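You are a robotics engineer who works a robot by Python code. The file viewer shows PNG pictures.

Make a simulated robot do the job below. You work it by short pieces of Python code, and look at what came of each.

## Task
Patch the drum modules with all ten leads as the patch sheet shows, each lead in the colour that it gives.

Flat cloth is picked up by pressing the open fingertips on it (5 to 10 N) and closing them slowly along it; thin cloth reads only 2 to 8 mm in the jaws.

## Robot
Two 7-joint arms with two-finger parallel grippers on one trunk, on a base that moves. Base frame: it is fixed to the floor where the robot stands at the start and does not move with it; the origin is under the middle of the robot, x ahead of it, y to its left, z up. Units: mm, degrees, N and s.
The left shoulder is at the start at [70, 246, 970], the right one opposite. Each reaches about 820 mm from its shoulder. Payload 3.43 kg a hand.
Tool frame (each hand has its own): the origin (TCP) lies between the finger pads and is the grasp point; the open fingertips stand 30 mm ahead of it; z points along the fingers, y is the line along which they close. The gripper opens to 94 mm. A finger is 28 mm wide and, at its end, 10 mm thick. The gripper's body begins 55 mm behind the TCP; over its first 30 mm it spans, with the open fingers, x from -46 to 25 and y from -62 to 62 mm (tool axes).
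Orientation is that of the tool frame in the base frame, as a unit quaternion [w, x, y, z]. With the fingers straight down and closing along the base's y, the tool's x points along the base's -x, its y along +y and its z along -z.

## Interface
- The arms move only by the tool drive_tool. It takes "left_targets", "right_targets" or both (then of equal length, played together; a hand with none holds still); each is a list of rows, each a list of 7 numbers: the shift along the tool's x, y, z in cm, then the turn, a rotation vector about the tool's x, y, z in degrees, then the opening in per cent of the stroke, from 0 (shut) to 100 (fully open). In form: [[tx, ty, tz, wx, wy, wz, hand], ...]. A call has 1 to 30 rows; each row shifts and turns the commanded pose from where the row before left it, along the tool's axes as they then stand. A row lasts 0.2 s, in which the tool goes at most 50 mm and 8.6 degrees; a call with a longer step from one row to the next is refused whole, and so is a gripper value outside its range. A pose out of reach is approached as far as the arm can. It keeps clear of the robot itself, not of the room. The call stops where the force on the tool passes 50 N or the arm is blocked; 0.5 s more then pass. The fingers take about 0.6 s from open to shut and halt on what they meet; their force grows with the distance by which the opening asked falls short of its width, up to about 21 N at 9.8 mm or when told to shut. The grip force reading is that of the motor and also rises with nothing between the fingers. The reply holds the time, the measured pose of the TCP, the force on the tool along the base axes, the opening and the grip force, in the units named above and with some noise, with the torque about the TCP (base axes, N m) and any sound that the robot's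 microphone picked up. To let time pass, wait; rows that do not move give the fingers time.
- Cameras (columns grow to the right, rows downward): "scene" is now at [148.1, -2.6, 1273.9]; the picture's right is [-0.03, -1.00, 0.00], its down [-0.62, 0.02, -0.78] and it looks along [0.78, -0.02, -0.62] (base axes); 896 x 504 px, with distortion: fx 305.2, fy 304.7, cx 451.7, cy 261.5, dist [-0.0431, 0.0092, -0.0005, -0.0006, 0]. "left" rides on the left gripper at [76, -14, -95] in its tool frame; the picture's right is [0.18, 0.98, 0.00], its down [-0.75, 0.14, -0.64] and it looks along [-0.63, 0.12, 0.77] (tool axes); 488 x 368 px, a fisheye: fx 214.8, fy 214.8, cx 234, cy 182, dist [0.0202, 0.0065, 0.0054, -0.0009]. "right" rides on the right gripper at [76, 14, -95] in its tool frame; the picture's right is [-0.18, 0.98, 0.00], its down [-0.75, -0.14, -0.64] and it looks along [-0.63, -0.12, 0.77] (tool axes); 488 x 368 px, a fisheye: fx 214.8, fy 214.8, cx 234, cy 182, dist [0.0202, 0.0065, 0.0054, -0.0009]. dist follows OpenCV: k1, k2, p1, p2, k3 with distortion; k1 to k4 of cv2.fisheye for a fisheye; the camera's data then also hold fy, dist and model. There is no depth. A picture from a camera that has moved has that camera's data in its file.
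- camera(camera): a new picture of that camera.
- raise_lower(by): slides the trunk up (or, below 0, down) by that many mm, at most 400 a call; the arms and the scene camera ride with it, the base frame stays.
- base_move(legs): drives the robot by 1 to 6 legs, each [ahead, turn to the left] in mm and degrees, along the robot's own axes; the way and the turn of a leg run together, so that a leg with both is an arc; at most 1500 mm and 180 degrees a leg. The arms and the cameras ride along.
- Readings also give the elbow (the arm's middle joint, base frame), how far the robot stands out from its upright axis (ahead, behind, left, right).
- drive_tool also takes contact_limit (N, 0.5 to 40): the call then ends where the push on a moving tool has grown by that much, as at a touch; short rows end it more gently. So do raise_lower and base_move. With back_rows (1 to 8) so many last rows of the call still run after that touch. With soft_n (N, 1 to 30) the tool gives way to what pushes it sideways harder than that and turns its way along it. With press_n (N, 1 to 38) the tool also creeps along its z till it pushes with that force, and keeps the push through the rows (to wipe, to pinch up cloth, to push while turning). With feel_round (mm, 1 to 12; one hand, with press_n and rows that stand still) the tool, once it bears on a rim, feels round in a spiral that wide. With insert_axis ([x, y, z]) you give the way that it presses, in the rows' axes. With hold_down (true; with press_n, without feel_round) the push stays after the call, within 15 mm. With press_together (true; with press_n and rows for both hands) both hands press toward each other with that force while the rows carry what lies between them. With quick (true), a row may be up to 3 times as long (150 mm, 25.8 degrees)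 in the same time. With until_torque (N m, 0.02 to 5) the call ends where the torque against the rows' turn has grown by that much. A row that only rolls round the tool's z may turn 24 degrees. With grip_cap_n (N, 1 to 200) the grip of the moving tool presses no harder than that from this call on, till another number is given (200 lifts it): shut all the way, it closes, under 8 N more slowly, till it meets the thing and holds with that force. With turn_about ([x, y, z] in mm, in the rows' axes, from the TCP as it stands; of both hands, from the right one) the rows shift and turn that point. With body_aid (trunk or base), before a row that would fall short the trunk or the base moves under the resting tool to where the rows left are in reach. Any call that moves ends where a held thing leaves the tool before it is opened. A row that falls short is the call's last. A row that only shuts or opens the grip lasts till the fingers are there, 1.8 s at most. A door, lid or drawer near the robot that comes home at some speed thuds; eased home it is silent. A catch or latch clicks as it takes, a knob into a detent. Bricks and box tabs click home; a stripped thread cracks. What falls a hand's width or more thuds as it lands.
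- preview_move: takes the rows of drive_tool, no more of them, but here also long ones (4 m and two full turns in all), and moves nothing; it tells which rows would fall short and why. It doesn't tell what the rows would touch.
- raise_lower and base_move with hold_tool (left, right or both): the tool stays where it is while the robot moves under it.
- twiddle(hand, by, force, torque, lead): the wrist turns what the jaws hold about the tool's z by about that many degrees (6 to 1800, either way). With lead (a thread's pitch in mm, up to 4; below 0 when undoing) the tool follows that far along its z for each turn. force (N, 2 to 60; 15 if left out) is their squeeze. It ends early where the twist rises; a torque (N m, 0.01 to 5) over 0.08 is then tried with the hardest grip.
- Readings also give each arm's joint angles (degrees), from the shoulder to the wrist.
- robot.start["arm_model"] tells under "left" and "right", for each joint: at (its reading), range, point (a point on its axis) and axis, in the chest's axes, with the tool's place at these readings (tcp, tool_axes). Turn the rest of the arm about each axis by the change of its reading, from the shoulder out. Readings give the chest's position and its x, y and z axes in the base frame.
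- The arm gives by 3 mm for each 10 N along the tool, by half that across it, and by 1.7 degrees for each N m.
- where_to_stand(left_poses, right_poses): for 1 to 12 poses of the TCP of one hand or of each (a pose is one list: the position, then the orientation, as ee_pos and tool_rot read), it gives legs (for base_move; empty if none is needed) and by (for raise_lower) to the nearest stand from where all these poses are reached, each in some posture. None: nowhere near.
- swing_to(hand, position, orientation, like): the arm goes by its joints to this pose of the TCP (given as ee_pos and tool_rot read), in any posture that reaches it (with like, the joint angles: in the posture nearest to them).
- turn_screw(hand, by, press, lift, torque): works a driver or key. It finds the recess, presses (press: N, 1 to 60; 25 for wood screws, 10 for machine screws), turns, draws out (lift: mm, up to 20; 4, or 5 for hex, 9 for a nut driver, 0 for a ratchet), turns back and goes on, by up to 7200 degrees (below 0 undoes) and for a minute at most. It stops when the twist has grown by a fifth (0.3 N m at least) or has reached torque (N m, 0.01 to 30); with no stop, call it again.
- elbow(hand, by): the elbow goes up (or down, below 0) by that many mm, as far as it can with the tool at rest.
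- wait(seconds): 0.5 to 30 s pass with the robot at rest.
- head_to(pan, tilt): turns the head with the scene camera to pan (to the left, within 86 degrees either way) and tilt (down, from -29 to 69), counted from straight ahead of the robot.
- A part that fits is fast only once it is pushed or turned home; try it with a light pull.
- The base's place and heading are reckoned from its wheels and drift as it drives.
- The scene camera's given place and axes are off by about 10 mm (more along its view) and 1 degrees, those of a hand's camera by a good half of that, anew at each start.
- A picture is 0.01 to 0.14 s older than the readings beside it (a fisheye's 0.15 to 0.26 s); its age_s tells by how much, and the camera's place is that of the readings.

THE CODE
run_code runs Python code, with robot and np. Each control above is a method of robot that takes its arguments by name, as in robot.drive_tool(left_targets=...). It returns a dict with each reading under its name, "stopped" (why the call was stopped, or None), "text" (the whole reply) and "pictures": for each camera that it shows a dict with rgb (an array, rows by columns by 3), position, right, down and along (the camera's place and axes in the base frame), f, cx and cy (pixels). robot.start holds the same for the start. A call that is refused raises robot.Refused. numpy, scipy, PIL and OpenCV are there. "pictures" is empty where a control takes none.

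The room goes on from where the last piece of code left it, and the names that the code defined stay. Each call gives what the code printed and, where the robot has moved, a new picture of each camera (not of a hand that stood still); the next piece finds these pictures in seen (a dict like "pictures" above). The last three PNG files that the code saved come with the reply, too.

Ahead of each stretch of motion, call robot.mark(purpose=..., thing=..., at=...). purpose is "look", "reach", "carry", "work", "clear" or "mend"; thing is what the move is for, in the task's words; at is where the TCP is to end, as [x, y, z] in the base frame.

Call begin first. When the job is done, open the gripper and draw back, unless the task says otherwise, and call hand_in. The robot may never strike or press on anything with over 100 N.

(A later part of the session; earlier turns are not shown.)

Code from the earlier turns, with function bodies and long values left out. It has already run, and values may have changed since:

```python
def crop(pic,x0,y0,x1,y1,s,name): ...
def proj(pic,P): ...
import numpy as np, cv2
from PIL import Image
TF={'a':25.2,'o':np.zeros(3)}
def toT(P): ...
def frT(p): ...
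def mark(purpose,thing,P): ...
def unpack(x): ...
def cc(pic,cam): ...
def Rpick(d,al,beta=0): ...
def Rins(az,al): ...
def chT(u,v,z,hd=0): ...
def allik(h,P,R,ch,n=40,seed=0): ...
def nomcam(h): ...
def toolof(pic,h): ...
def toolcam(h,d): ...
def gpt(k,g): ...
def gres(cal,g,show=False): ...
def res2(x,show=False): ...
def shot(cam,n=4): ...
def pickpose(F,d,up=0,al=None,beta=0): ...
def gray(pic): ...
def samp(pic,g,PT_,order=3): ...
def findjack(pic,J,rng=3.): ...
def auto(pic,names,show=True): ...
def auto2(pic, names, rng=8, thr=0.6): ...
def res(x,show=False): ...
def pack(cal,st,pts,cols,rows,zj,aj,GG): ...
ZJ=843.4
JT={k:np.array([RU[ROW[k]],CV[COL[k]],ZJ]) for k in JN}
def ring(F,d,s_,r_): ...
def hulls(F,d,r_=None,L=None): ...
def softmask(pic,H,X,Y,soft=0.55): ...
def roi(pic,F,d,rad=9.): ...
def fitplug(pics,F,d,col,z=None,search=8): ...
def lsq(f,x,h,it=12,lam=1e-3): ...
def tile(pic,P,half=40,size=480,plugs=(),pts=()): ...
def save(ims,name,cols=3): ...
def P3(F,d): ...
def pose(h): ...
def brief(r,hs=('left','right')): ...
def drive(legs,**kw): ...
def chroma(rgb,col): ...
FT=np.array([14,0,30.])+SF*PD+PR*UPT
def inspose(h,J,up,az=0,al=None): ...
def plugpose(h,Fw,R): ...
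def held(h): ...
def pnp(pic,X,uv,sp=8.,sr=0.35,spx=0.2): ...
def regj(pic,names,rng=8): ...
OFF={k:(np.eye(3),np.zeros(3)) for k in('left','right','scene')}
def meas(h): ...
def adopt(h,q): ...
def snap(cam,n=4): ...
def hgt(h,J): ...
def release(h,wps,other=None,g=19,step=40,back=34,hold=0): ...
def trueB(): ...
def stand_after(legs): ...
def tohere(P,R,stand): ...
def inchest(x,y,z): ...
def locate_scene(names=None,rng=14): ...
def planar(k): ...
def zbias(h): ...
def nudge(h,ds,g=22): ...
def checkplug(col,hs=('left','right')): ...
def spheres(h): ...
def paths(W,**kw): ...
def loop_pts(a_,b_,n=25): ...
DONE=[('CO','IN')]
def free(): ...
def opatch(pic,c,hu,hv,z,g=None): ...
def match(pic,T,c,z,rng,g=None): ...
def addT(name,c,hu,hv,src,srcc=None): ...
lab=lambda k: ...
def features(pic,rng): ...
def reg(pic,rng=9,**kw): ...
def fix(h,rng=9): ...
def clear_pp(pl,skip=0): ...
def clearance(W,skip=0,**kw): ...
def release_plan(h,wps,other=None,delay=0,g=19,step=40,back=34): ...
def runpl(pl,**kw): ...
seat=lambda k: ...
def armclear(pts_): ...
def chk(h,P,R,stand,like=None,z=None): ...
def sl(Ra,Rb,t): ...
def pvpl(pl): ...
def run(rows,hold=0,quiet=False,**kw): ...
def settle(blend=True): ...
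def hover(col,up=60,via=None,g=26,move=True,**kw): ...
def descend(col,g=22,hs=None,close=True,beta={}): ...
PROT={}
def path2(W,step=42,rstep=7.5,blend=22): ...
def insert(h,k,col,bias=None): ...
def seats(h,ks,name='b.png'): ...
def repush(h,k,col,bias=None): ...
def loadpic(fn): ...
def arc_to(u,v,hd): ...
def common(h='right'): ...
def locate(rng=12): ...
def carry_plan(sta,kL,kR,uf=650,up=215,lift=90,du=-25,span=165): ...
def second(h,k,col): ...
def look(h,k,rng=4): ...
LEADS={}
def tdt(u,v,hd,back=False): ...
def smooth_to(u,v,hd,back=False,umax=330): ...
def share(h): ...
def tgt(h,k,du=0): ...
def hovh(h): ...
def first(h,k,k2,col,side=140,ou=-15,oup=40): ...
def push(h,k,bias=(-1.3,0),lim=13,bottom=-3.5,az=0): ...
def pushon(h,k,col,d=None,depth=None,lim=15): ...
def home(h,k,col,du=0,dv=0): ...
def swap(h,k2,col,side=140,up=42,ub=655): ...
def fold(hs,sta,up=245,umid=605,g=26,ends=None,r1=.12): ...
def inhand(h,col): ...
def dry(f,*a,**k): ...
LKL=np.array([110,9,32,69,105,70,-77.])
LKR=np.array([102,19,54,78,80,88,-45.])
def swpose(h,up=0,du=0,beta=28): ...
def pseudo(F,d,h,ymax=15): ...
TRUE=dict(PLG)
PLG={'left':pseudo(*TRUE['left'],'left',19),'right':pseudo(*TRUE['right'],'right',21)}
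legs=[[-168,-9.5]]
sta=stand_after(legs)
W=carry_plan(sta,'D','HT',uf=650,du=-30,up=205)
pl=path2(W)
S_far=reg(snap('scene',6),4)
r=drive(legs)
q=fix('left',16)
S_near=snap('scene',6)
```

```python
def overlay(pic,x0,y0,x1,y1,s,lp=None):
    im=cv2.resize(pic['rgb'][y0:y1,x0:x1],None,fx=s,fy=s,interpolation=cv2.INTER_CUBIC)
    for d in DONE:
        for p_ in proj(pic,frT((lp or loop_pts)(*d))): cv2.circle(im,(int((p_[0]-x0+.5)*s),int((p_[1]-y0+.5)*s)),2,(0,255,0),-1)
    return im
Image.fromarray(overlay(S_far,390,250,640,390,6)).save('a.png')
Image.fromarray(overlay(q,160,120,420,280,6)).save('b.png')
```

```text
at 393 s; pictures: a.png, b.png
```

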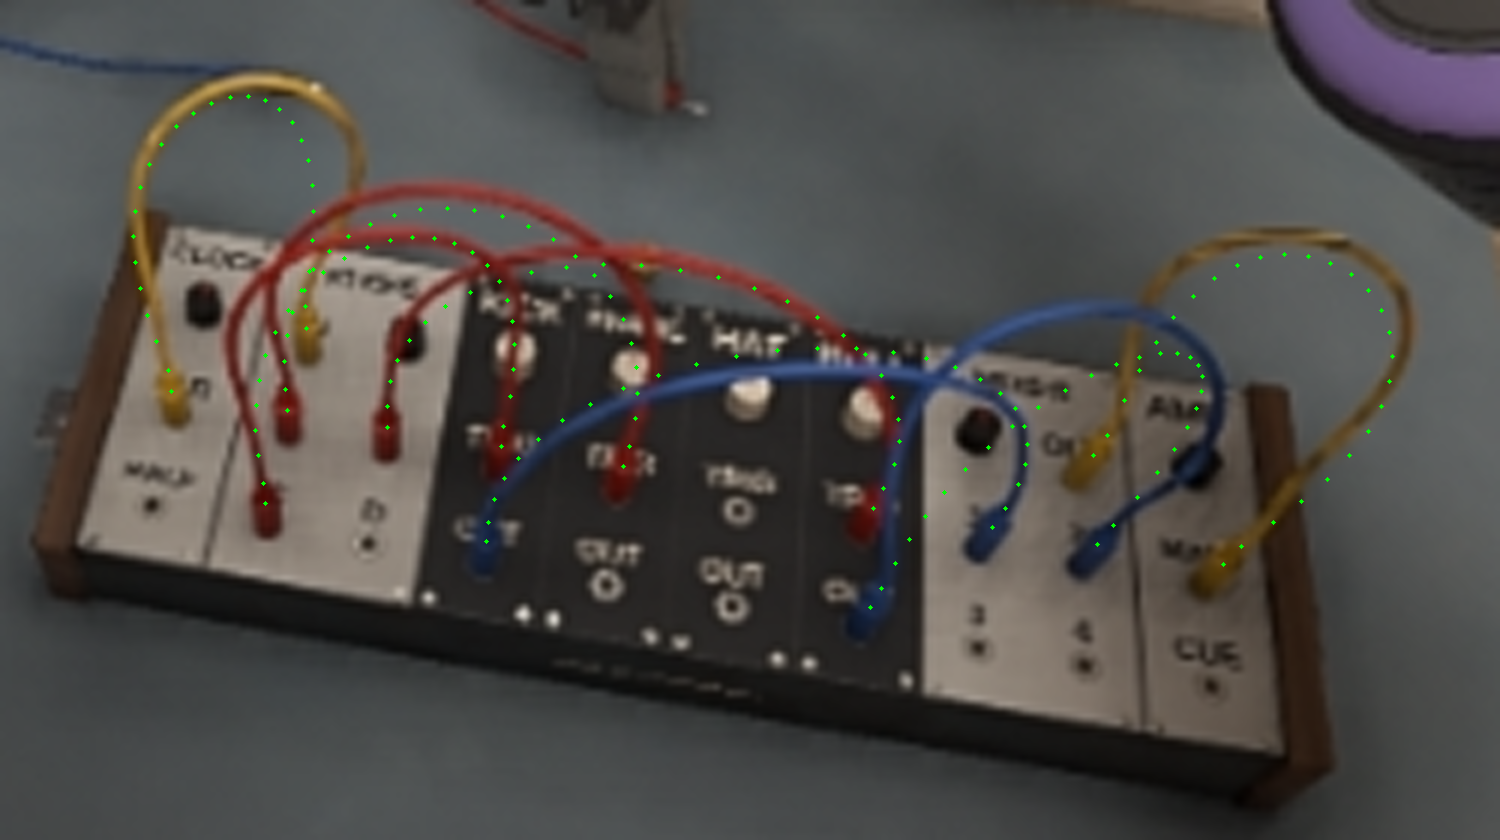

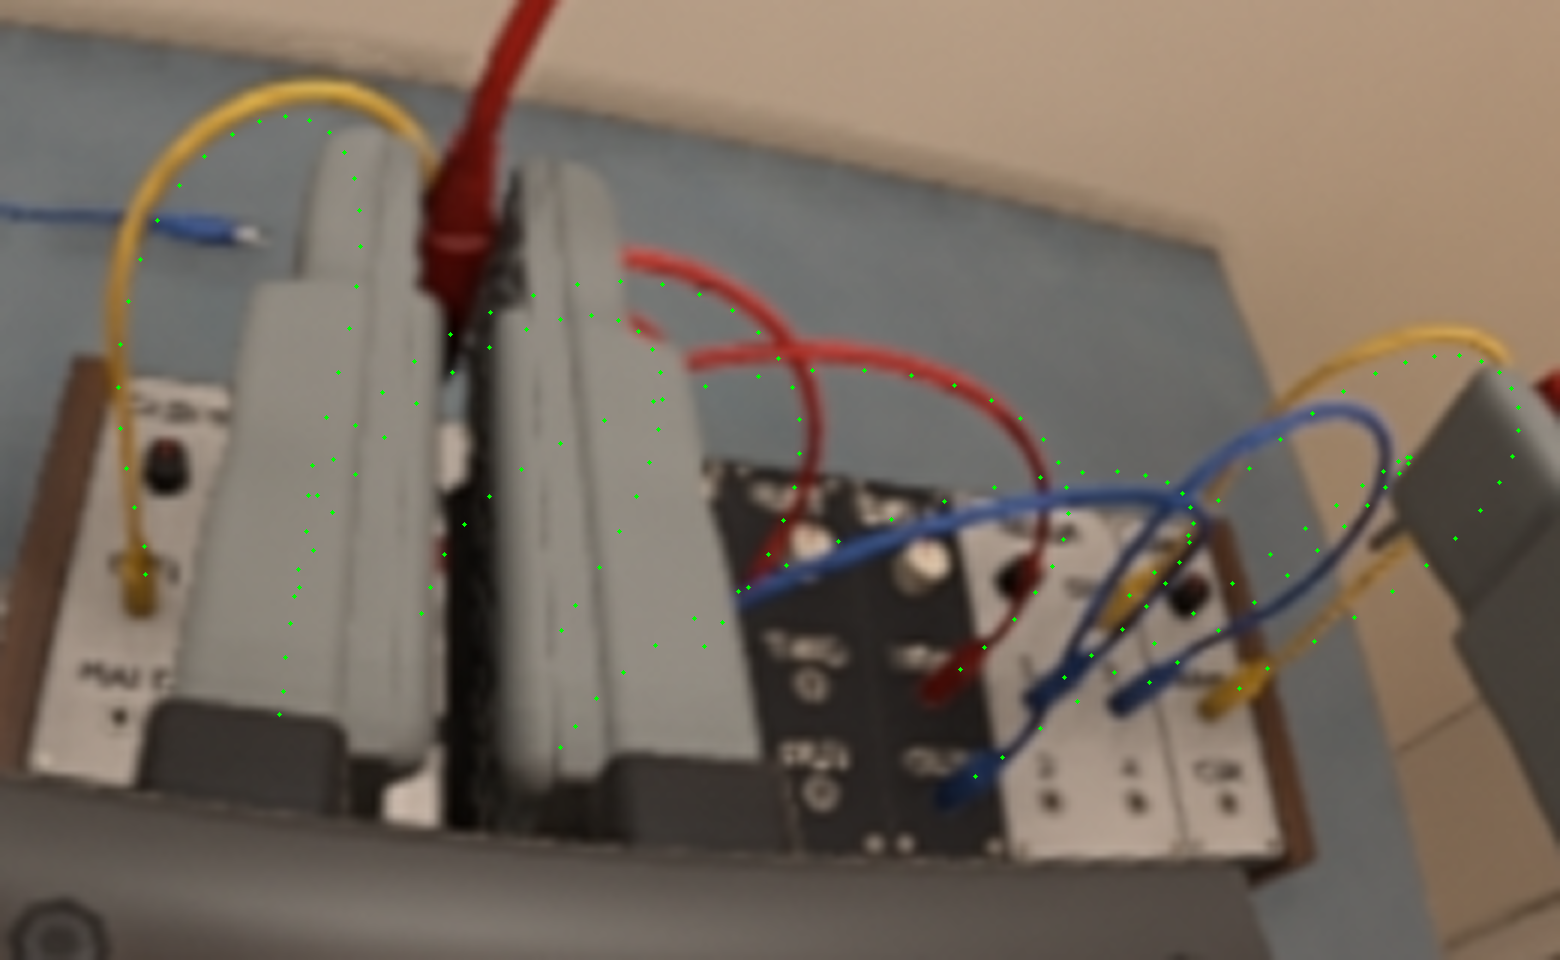

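```python
UFRONT=648
pl=dry(first,'right','HT','D','red',ou=-28); c=clear_pp(pl)
for h in pl: print(h,[tuple(toT(P+R@FT).round(0).astype(int).tolist()) for P,R,g in pl[h]])
assert c['right']>10 and c['left']>5
r=first('right','HT','D','red',ou=-28); q,qo=look('right','HT',5)
```

```text
rows 8 hand-hand 29 (row 4) span max 161; right loops 16 (row 7) wall 292; left loops 26 (row 7) wall 353; 
every row is in reach
rows 8 hand-hand 29 (row 4) span max 161; right loops 16 (row 7) wall 292; left loops 26 (row 7) wall 353; 
right [(644, -606, 1030), (645, -602, 999), (646, -598, 968), (647, -594, 937), (648, -590, 906), (671, -589, 888), (699, -590, 875), (704, -590, 864)]
left [(643, -445, 1032), (643, -446, 1004), (643, -447, 976), (644, -448, 948), (644, -449, 920), (643, -449, 903), (642, -449, 890), (644, -449, 883)]
rows 8 hand-hand 29 (row 4) span max 161; right loops 16 (row 7) wall 292; left loops 26 (row 7) wall 353; 
every row is in reach
right T [ 677.  -589.7  885.9] err [-1.  -1.   0.9] F [ 0.7  0.9 -1. ] w 8.9 gf 21.0 q [117, -10, 29, 111, -3, 95, 128]
left T [ 616.7 -449.3  904.9] err [ 0.2 -0.2 -0.8] F [-0.2 -0.4  0.4] w 8.9 gf 20.5 q [122, -1, 28, 129, -15, 107, 125]
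  reg right [-1.   -2.54 -0.87 -0.18  0.01 -0.08] n 9 rms 0.11 lD lM4 lCUE lM3 lKO D M3 M4 CUE | out []
  reg left [-0.62 -1.89 -1.48 -0.17  0.14 -0.18] n 7 rms 0.17 lHALF lHT lSO lHO HALF SO HO | out []
   over HT [-2.9 -3.2 20.3] F [-0.4  0.2  0.3]
at 396 s; pictures: scene, right, left, a.png
```

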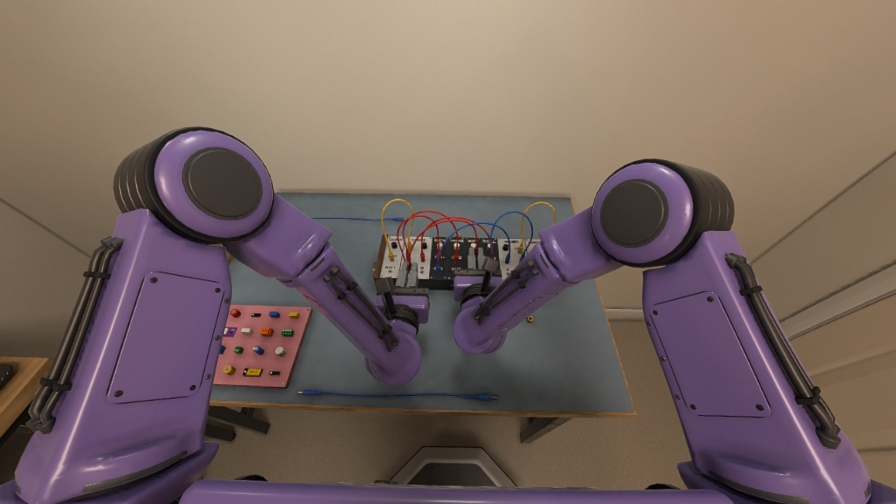

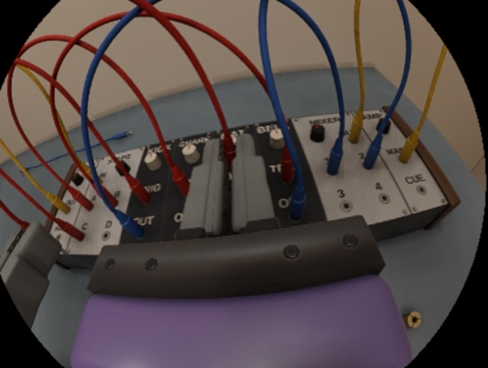

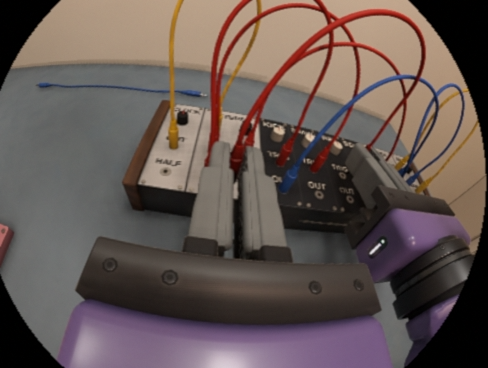

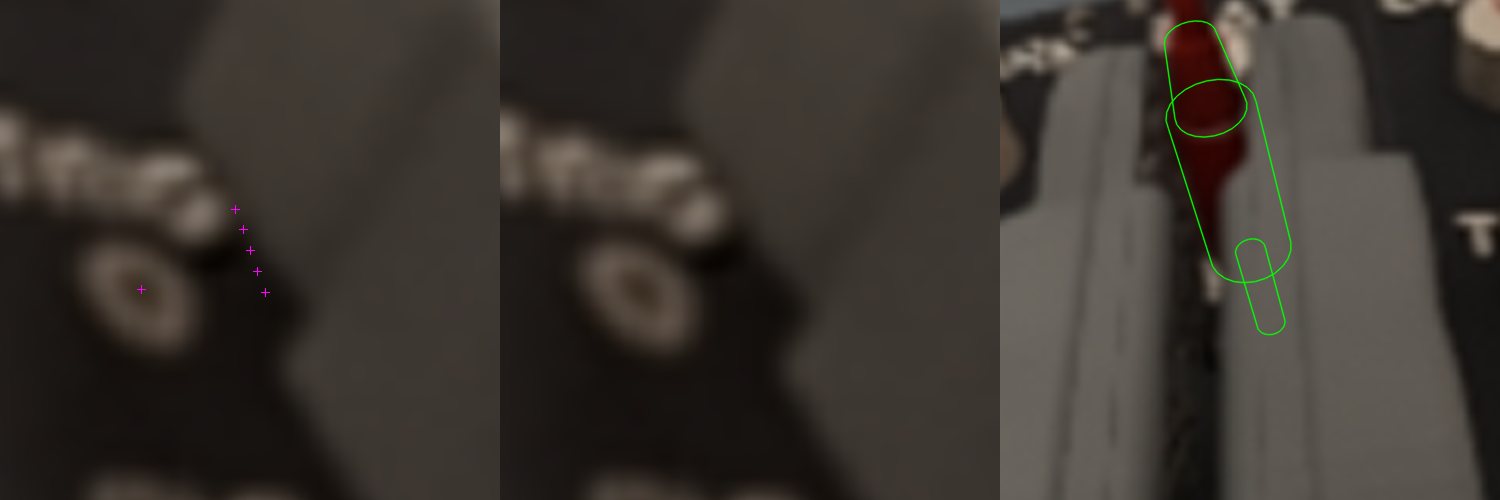

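```python
ok=home('right','HT','red'); print(ok)
```

```text
STOPPED: stopped in row 18 (right hand): the force on the tool changed by as much as was asked; the commanded pose now 
right T [ 675.8 -590.5  867. ] err [-1.1 -0.8  4.9] F [-2.5 -1.6  4.7] w 8.9 gf 21.1 q [112, -10, 29, 108, -6, 99, 126]
  | heard: snap
   height [-2.5 -1.4  2.5]
True
at 400 s; pictures: scene, right
```

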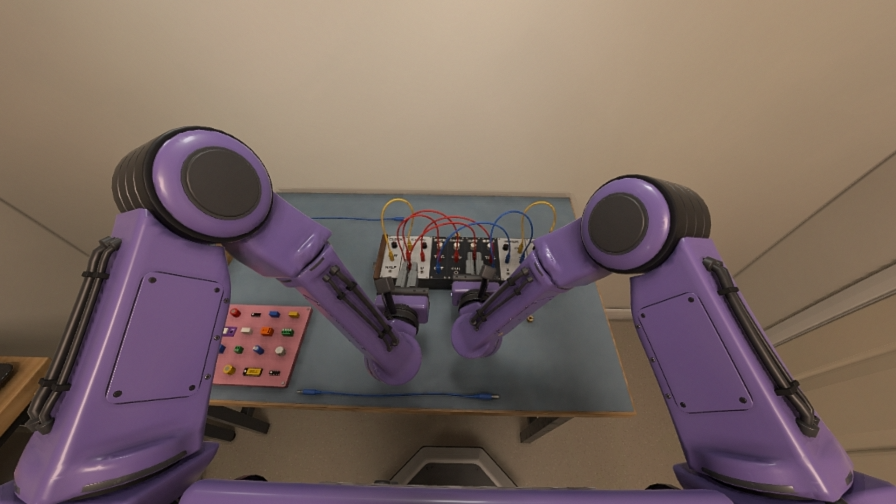

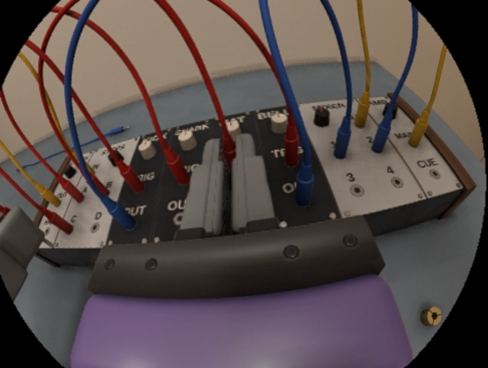

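```python
pl=dry(swap,'right','D','red',ub=638,side=145)
for h in pl: print(h,[tuple(toT(P+R@FT).round(0).astype(int).tolist()) for P,R,g in pl[h]])
c=clear_pp(pl,2); assert c['left']>3 and c['right']>3
r=swap('right','D','red',ub=638,side=145); q,qo=look('left','D')
```

```text
rows 7 hand-hand 18 (row 4) span max 156; left loops 16 (row 6) wall 327; right loops 23 (row 3) wall 293; 
every row is in reach
left [(644, -451, 881), (644, -451, 881), (649, -455, 880), (656, -461, 878), (664, -466, 875), (670, -469, 868), (670, -469, 864)]
right [(704, -591, 846), (704, -591, 846), (689, -591, 848), (666, -591, 854), (643, -593, 861), (638, -608, 878), (638, -614, 885)]
rows 7 hand-hand 18 (row 4) span max 156; left loops 16 (row 6) wall 327; right loops 18 (row 2) wall 293; 
rows 7 hand-hand 18 (row 4) span max 156; left loops 16 (row 6) wall 327; right loops 23 (row 3) wall 293; 
every row is in reach
left T [ 642.8 -468.9  885.9] err [ 1.  -0.1  0.5] F [-0.4 -0.1  0.9] w 8.9 gf 20.9 q [117, -2, 29, 121, -14, 104, 124]
right T [ 610.5 -614.2  906.9] err [0.6 0.  0.7] F [ 0.5 -0.6  0.6] w 18.2 gf 0.1 q [122, -6, 33, 126, -8, 108, 124]
  reg left [-0.1   0.37  0.25 -0.08  0.06 -0.08] n 7 rms 0.09 lHALF lSO lHO lBO HALF SO HO | out []
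  reg right [-0.08  1.02 -0.44  0.29  0.07 -0.2 ] n 9 rms 0.12 lD lM4 lCUE lM3 D SO M3 M4 CUE | out []
   over D [-1.7  0.7 21.2] F [-0.5 -0.3  0. ]
at 403 s; pictures: scene, right, left, a.png
```

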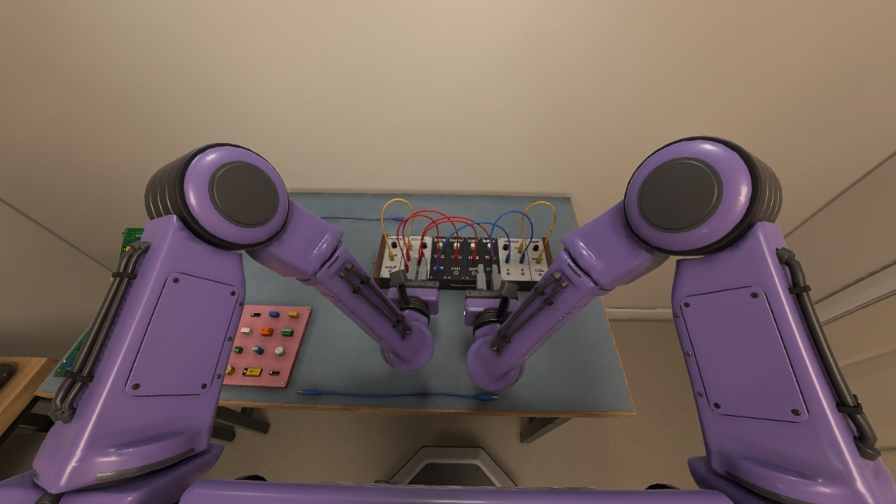

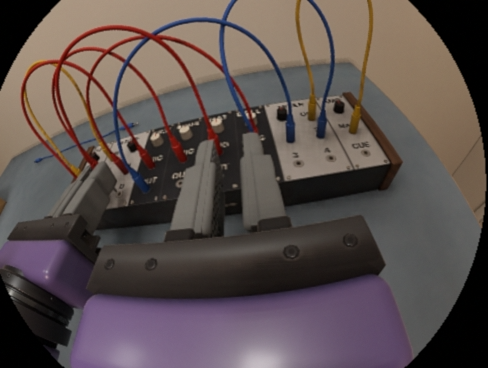

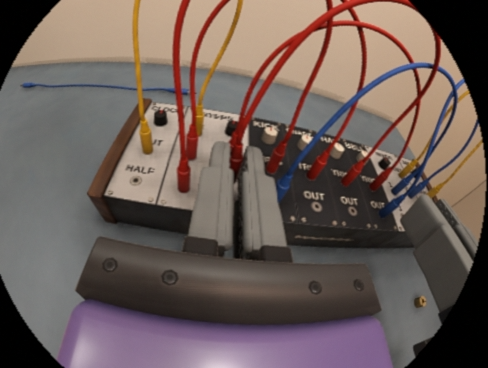

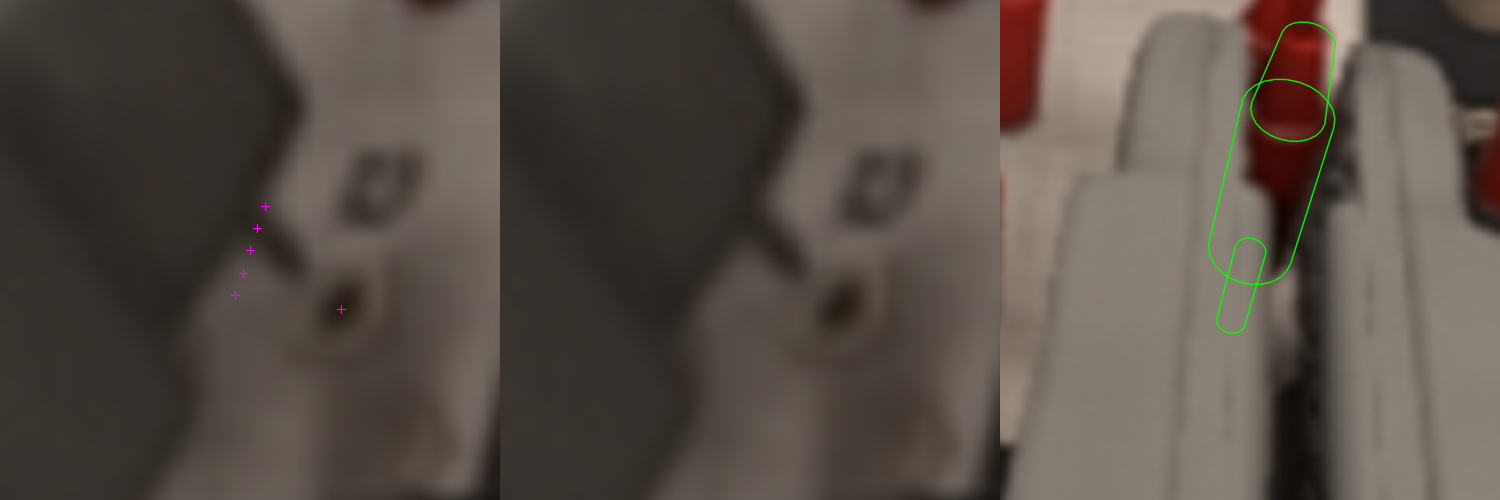

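```python
ok=home('left','D','red'); print(ok)
```

```text
STOPPED: stopped in row 18 (left hand): the force on the tool changed by as much as was asked; the commanded pose now l
left T [ 642.4 -469.8  866.3] err [-0.4 -1.   4.8] F [-3.   0.7  2.9] w 8.9 gf 21.7 q [113, -5, 27, 118, -16, 108, 125]
  | heard: snap
   height [-1.8 -0.5  2. ]
True
at 407 s; pictures: scene, left
```

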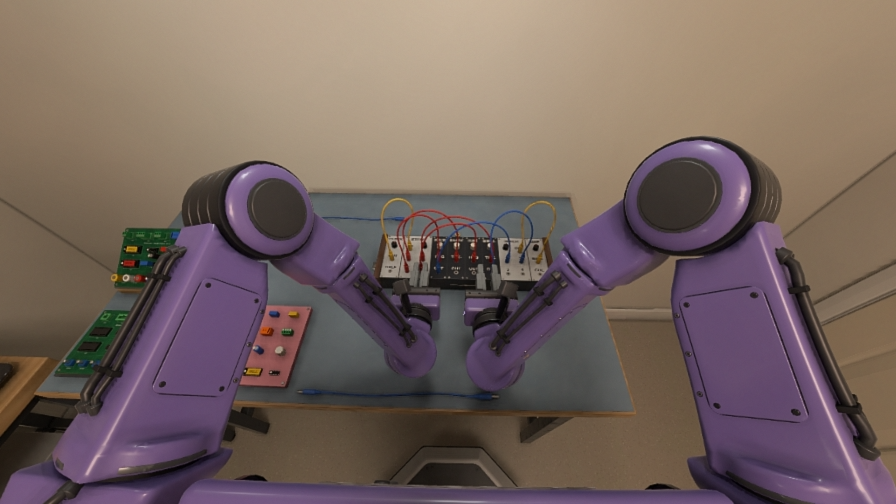

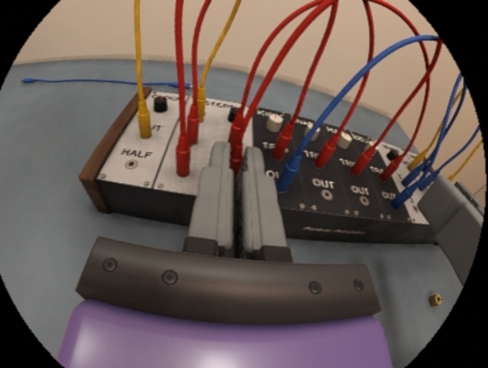

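```python
DONE.append(('D','HT'))
PLG=dict(LEADS['b885']); OFF['scene']=planar('left')
legs=smooth_to(300,-430,15); sta=stand_after(legs); print(legs)
for h in PLG: chk(h,*pickpose(*PLG[h],0),sta,like=LKL if h=='left' else LKR)
pl,c,ok=fold(['left'],sta,umid=595,up=250)
assert ok and c['hh']>12 and c['left']>10 and c['right']>10
mark("reach","blue lead",pickpose(*PLG['left'],0)[0])
r=runpl(pl); assert not r.get('stopped'); common('left')
S=snap('scene'); crop(S,350,180,590,300,6,'b.png')
r=drive(legs); assert not r.get('stopped'); q=locate(18)
print(toT(trueB()[0]).round(0),trueB()[1]-TF['a'])
for h in PLG: print(h,toT(pose(h)[0]).round(0),toT(pickpose(*PLG[h],60)[0]).round(0))
W={h:[(*pickpose(*PLG[h],60),26)] for h in PLG}; pl=path2(W); c=clear_pp(pl); ok=pvpl(pl)
assert ok and c['right']>15 and q.get('n',0)>=4
hover('b')
```

```text
[[27.2, 39.0], [161.3, 0.0], [16.8, -24.1]]
   left [101.   7.  33.  48. 106.  75. -98.] err 0.0 elbow [ 578.  -82. 1155.] wrist [ 884.  -99. 1018.] forearm clear 279
   right [ 98.   9.  56.  64.  82.  90. -52.] err 0.0 elbow [ 716. -593. 1148.] wrist [ 883. -333. 1018.] forearm clear 67
left to [ 794. -341. 1082.]
right to [ 713. -643. 1082.]
rows 21 hand-hand 38 (row 0) span max 290; left loops 46 (row 4) wall 155; right loops 29 (row 4) wall 219; 
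every row is in reach
left T [ 794.1 -340.7 1081.9] err [ 1.5  1.1 -1.4] F [-0.6 -0.3 -0.5] w 24.8 gf 0.0 q [121, 6, 38, 41, 99, 108, -121]
right T [ 712.9 -643.1 1081.9] err [ 0.3 -1.  -1.6] F [-0.7 -0.2  0.1] w 24.0 gf 0.1 q [131, 1, 40, 59, 107, 109, -75]
base T [ 300.5 -440.     0. ] hd 14.2 chest z 1123.8 out [712.0, 272.0, 338.0, 313.0]
left T [ 880.5  -66.6 1081.9] err [] F [ 0.1  0.  -0.6] w 24.8 gf 0.0 q [121, 7, 38, 42, 98, 108, -121]
right T [ 877.5 -381.9 1080.6] err [] F [-0.5 -0.2 -0.3] w 24.0 gf 0.1 q [131, 1, 40, 59, 107, 110, -75]
  reg scene [ 7.56  5.82 -0.83  0.01 -0.01  0.25] n 13 rms 0.10 lHALF lM4 lCUE lM3 lSO lHO CLOCK HALF SO HO M3 M4 CUE | out []
[ 304. -433.    0.] 15.101801724222202
left [ 886.  -60. 1082.] [884. -60. 892.]
right [ 884. -375. 1081.] [ 883. -373.  892.]
rows 6 hand-hand 53 (row 5) span max 292; left loops 275 (row 5) wall 57; right loops 112 (row 5) wall 58; 
every row is in reach
rows 6 hand-hand 53 (row 5) span max 292; left loops 275 (row 5) wall 57; right loops 112 (row 5) wall 58; 
left T [883.6 -59.8 891.9] err [ 3.4 -3.7 -1.4] F [0. 0. 0.] w 24.8 gf 0.0 q [105, 11, 42, 51, 96, 84, -101]
right T [ 882.9 -372.9  891.9] err [0.7 1.7 1.6] F [-0.1 -0.7 -0.7] w 24.0 gf 0.0 q [113, 1, 40, 65, 106, 86, -56]
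  resync left [ 3.4 -3.4 -1.1] 0.1
left [885.57 -33.73] moved [1.9 3.8] {'r': np.float64(4.56), 'rms': 0.074, 'yaw': np.float64(90.6)}
right [ 883.05 -395.46] moved [ 0.5 -0.4] {'r': np.float64(4.58), 'rms': 0.067, 'yaw': np.float64(-91.3)}
at 420 s; pictures: scene, right, left, b.png, a.png
```

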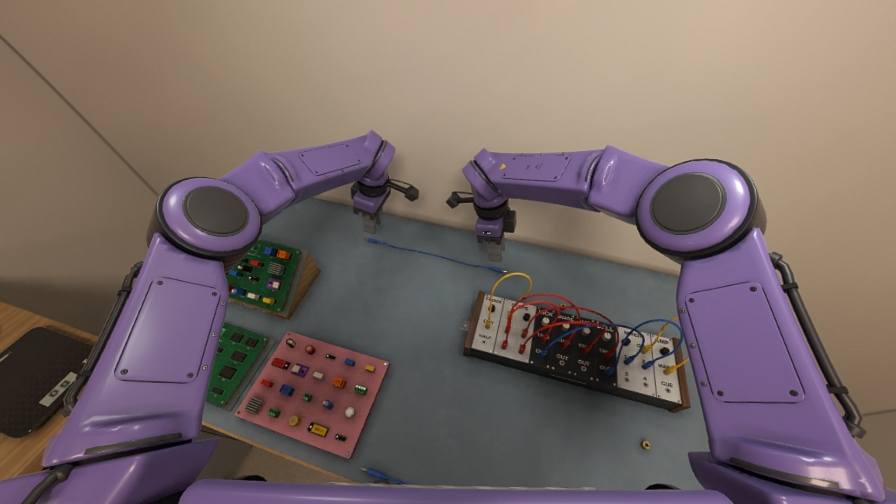

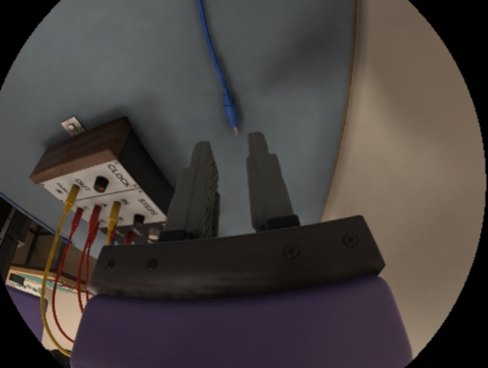

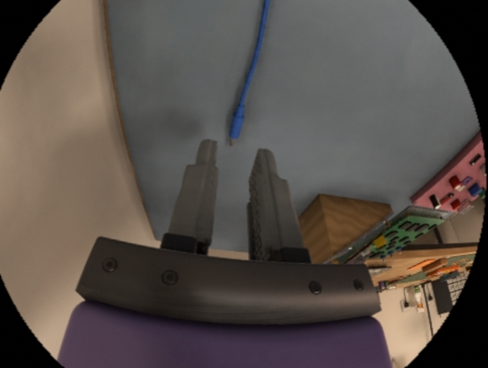

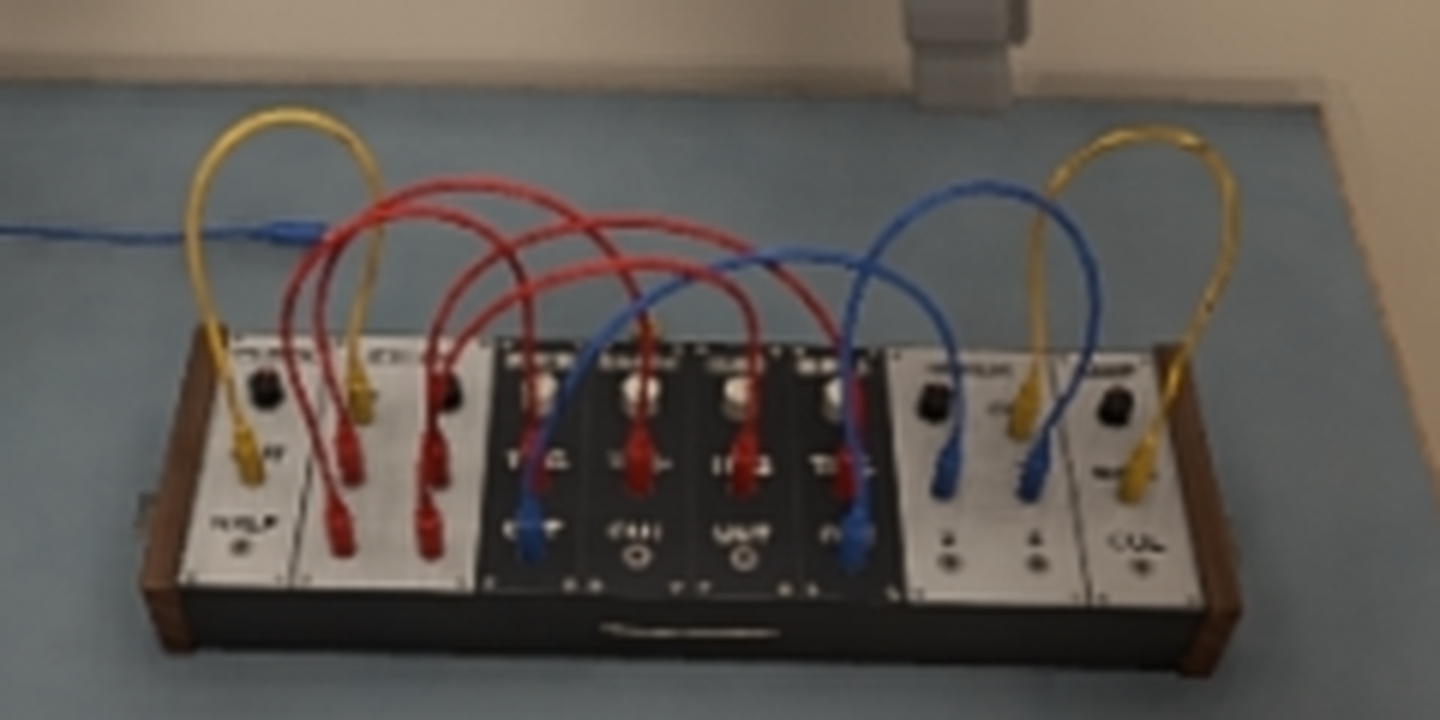

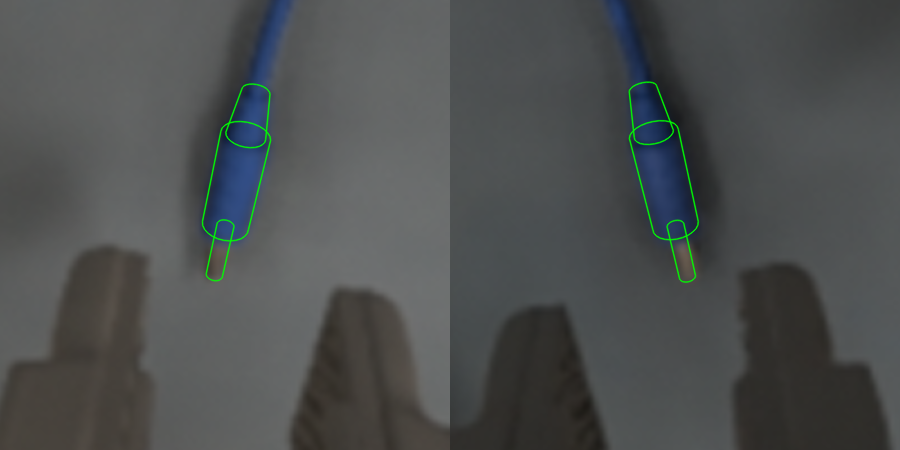

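```python
PLG['left']=(PLG['left'][0]-0.7*PLG['left'][1],PLG['left'][1])
mark("reach","blue lead",pickpose(*PLG['left'],0)[0])
ok=descend('b'); print(ok,PROT)
```

```text
left Fz 2.9 corner z 800.5 plug in tool [-11.3  -2.6  30.5] {'r': np.float64(3.92), 'rms': 0.151, 'yaw': np.float64(90.8)}
right Fz 4.6 corner z 800.1 plug in tool [-12.6   0.3  30.8] {'r': np.float64(3.96), 'rms': 0.159, 'yaw': np.float64(-91.2)}
NOT CLOSED
False {'left': np.float64(-2.331660588373456), 'right': np.float64(-1.0167615454216978)}
at 422 s; pictures: scene, right, left, a.png
```

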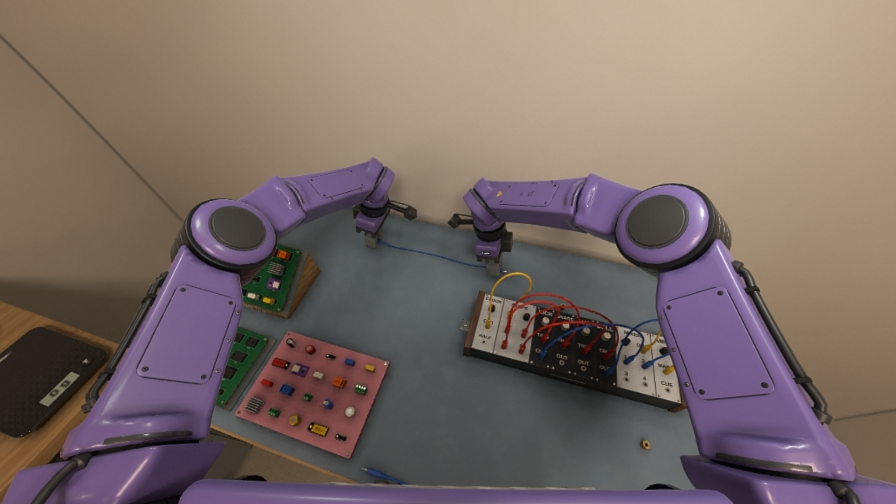

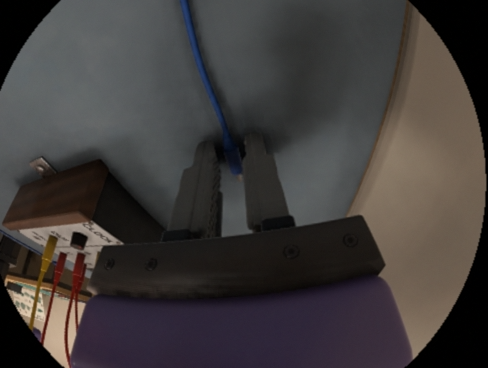

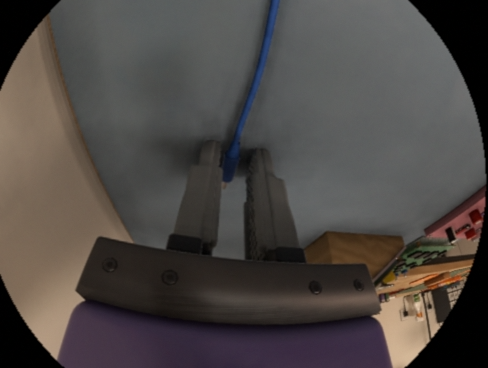

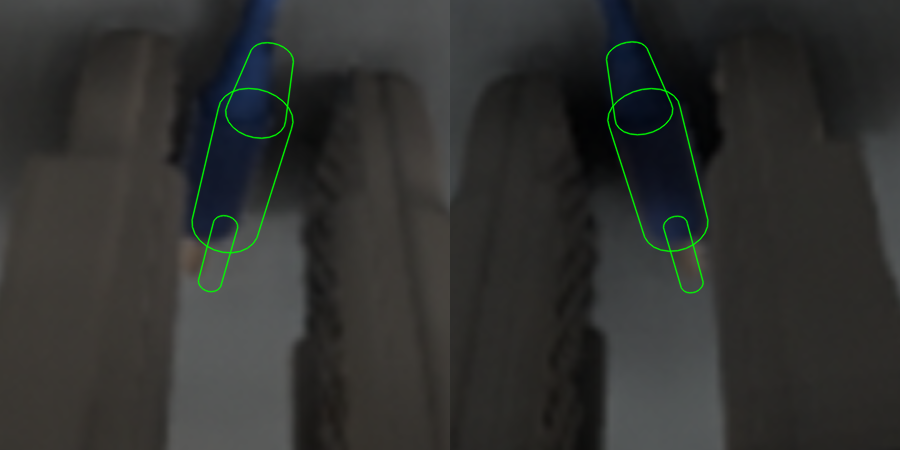

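```python
r=run({h:[[0,0,0,0,0,0,0]] for h in PLG}); PROT.update(left=-0.4,right=-0.2)
print(JT['SO'],JT['M3'])
legs=smooth_to(130,-590,0,back=True); print(legs); sta=stand_after(legs)
W=carry_plan(sta,'SO','M3',uf=640,du=-5,up=208); pl=path2(W); c=clear_pp(pl); print(pvpl(pl))
chk('left',*inspose('left',JT['SO'],0),sta); chk('right',*inspose('right',JT['M3'],0),sta)
save([tile(snap(h),held(h)[0],45,450,[held(h)]) for h in PLG],'a.png')
```

```text
left T [885.8 -56.7 830.4] err [-3.9  2.   1.5] F [-0.8 -0.7  1.5] w 8.3 gf 21.4 q [99, 11, 42, 48, 96, 78, -98]
right T [ 883.6 -373.2  830.4] err [ 0.4 -1.   1.3] F [-1.6 -0.7  6.1] w 8.4 gf 21.3 q [106, 1, 39, 62, 104, 80, -53]
[ 672.17 -548.42  843.4 ] [ 672.17 -668.55  843.4 ]
[[-22.0, 31.5], [-183.7, 0.0], [-32.5, -46.6]]
left [ 753. -245. 1073.]
right [ 796. -405. 1073.]
rows 21 hand-hand 48 (row 2) span max 290; left loops 116 (row 20) wall 58; right loops 30 (row 16) wall 60; 
every row is in reach
True
   left [ 92.  16.  49. 113. -36. 112.  92.] err 0.0 elbow [ 485. -287. 1113.] wrist [ 459. -548.  904.] forearm clear 165
   right [ 92.  23.  48. 117. -40. 110.  93.] err 0.0 elbow [ 476. -929. 1116.] wrist [ 459. -668.  904.] forearm clear 165
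at 423 s; pictures: scene, right, left, a.png
```

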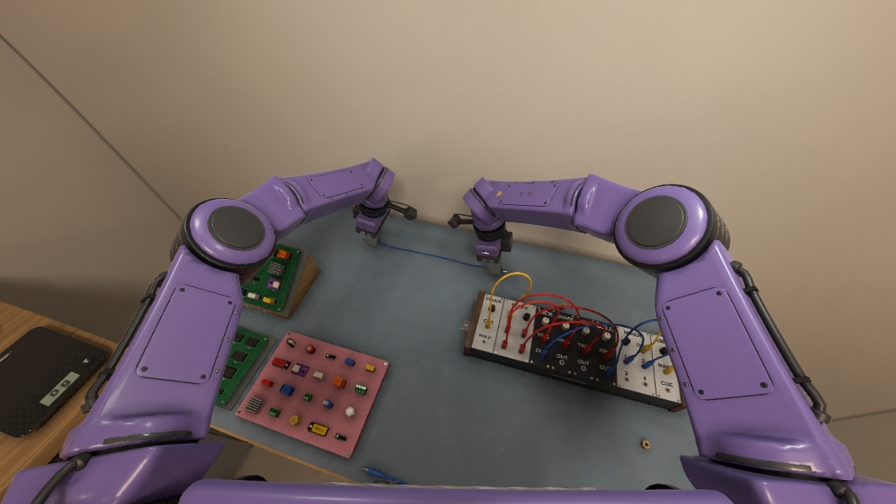

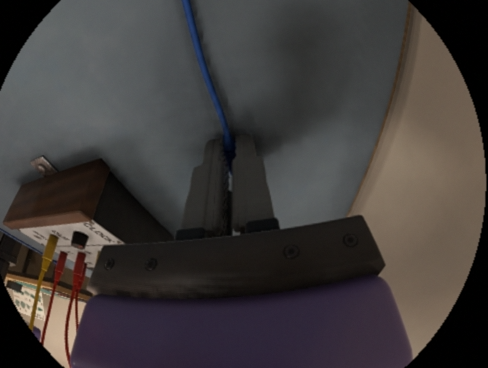

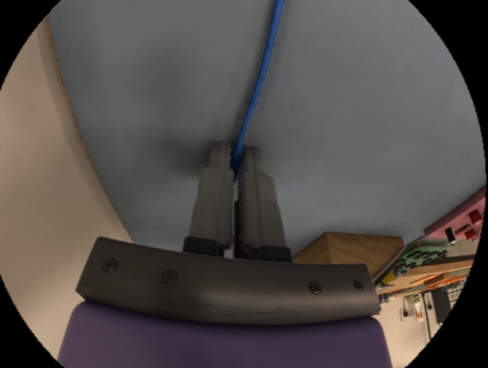

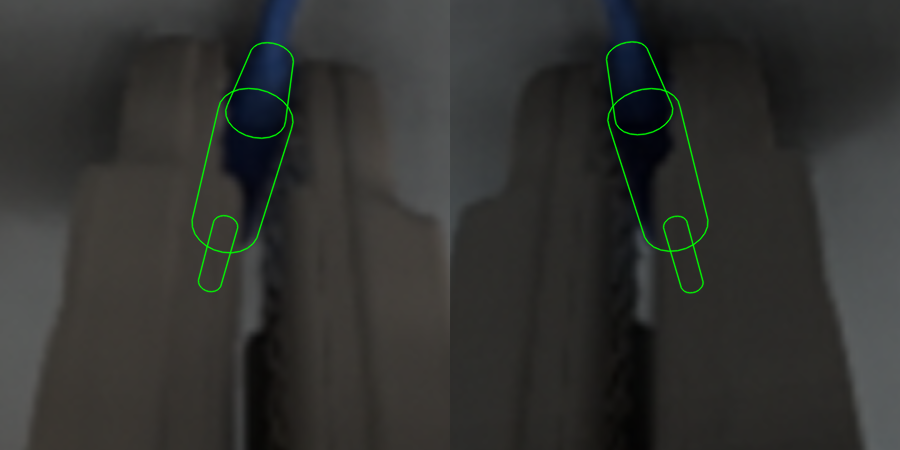

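```python
W=carry_plan(sta,'SO','M3',uf=640,du=-5,up=210,lift=125); pl=path2(W); c=clear_pp(pl); assert pvpl(pl) and c['right']>30
mark("carry","blue lead to SNARE OUT and MIXER 3",inspose('right',[640,-691,ZJ],210)[0])
r=runpl(pl); assert not r.get('stopped')
r=drive(legs); settle(); q=fix('left',16)
if q is not None and q['n']>=3: share('left')
qs=reg(snap('scene',4),6)
for h in('left','right'): print(h,toT(held(h)[0]).round(1))
save([tile(snap(h),held(h)[0],45,450,[held(h)]) for h in PLG],'a.png')
UFRONT=640
pl=dry(first,'right','M3','SO','blue',ou=-30)
for h in pl: print(h,[tuple(toT(P+R@FT).round(0).astype(int).tolist()) for P,R,g in pl[h]])
```

```text
left [ 753. -245. 1075.]
right [ 796. -405. 1075.]
rows 21 hand-hand 46 (row 2) span max 291; left loops 118 (row 20) wall 58; right loops 35 (row 19) wall 60; 
every row is in reach
left T [ 753.  -245.4 1074.9] err [-2.9  3.1  1.2] F [ 1.4  0.1 -0.2] w 8.2 gf 21.1 q [132, 27, 55, 137, -1, 102, 92]
right T [ 796.  -404.7 1074.9] err [ 0.5 -0.9  0.8] F [0.4 0.1 0.3] w 8.4 gf 21.0 q [150, 20, 40, 140, 8, 87, 112]
base T [ 120.  -597.3    0. ] hd 0.9 chest z 1124.7 out [519.0, 272.0, 429.0, 401.0]
left T [ 607.8 -505.5 1076.5] err [] F [-0.7  0.4  0.8] w 8.2 gf 20.8 q [132, 27, 55, 137, -1, 103, 92]
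right T [ 615.4 -676.  1076.2] err [] F [ 0.5 -0.2 -0.9] w 8.8 gf 21.2 q [150, 20, 40, 140, 8, 87, 112]
  reg left [-5.14 -8.82 -2.63  0.02  0.02 -0.14] n 6 rms 0.10 lHALF lM3 HALF M3 M4 CUE | out []
too few ['lHO']
left [ 630.5 -513.6 1052.5]
right [ 637.5 -683.8 1054.7]
rows 7 hand-hand 28 (row 4) span max 166; right loops 20 (row 6) wall 326; left loops 30 (row 6) wall 355; 
every row is in reach
right [(638, -682, 1034), (638, -679, 1001), (639, -675, 967), (639, -672, 933), (641, -669, 900), (665, -669, 876), (670, -669, 864)]
left [(632, -516, 1035), (634, -519, 1005), (636, -522, 975), (638, -525, 945), (640, -528, 915), (640, -529, 891), (642, -529, 883)]
at 434 s; pictures: scene, right, left, a.png
```

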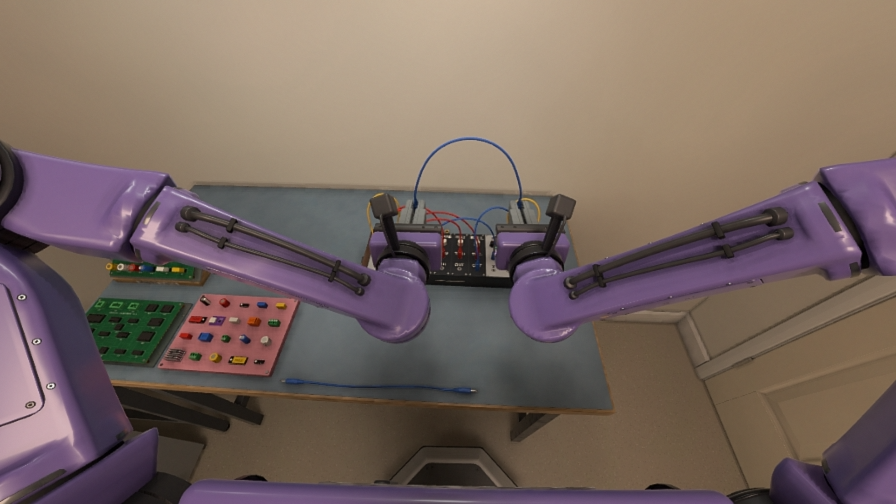

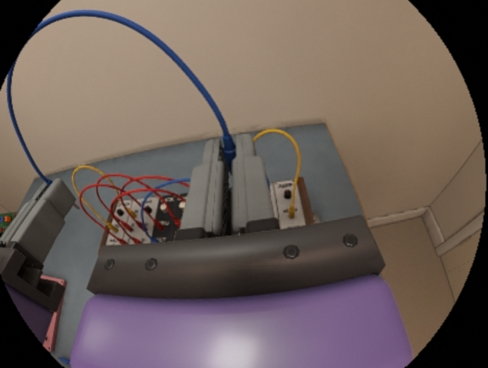

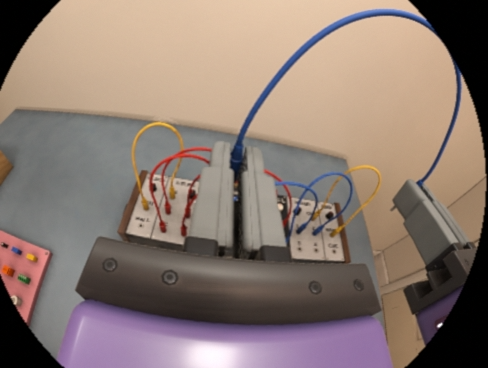

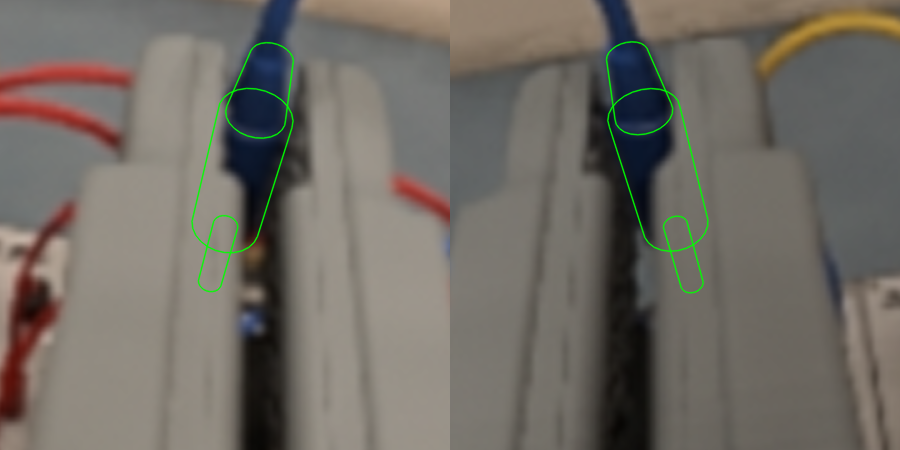

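```python
r=first('right','M3','SO','blue',ou=-30); q,qo=look('right','M3',5)
```

```text
rows 7 hand-hand 28 (row 4) span max 166; right loops 20 (row 6) wall 326; left loops 30 (row 6) wall 355; 
every row is in reach
right T [ 643.  -669.   885.9] err [-0.4 -0.7  0.4] F [-0.7 -0.8  0.2] w 8.8 gf 21.0 q [118, -4, 27, 120, -10, 103, 126]
left T [ 614.7 -528.6  904.9] err [-1.   0.5  0.7] F [-0.4 -0.3 -0.4] w 8.2 gf 21.0 q [111, 9, 40, 124, -23, 111, 106]
  reg right [ 0.42 -1.51 -1.1  -0.08 -0.05 -0.05] n 10 rms 0.12 lM4 lCUE lKT lSO lHO AMP SO HO M4 CUE | out []
  reg left [ 0.71 -0.07  0.98  0.17  0.03  0.22] n 6 rms 0.12 lHALF lM3 lHO HALF HO M3 | out []
   over M3 [-1.4 -2.2 20.3] F [-0.3  0.8 -0.2]
at 436 s; pictures: scene, right, left, a.png
```

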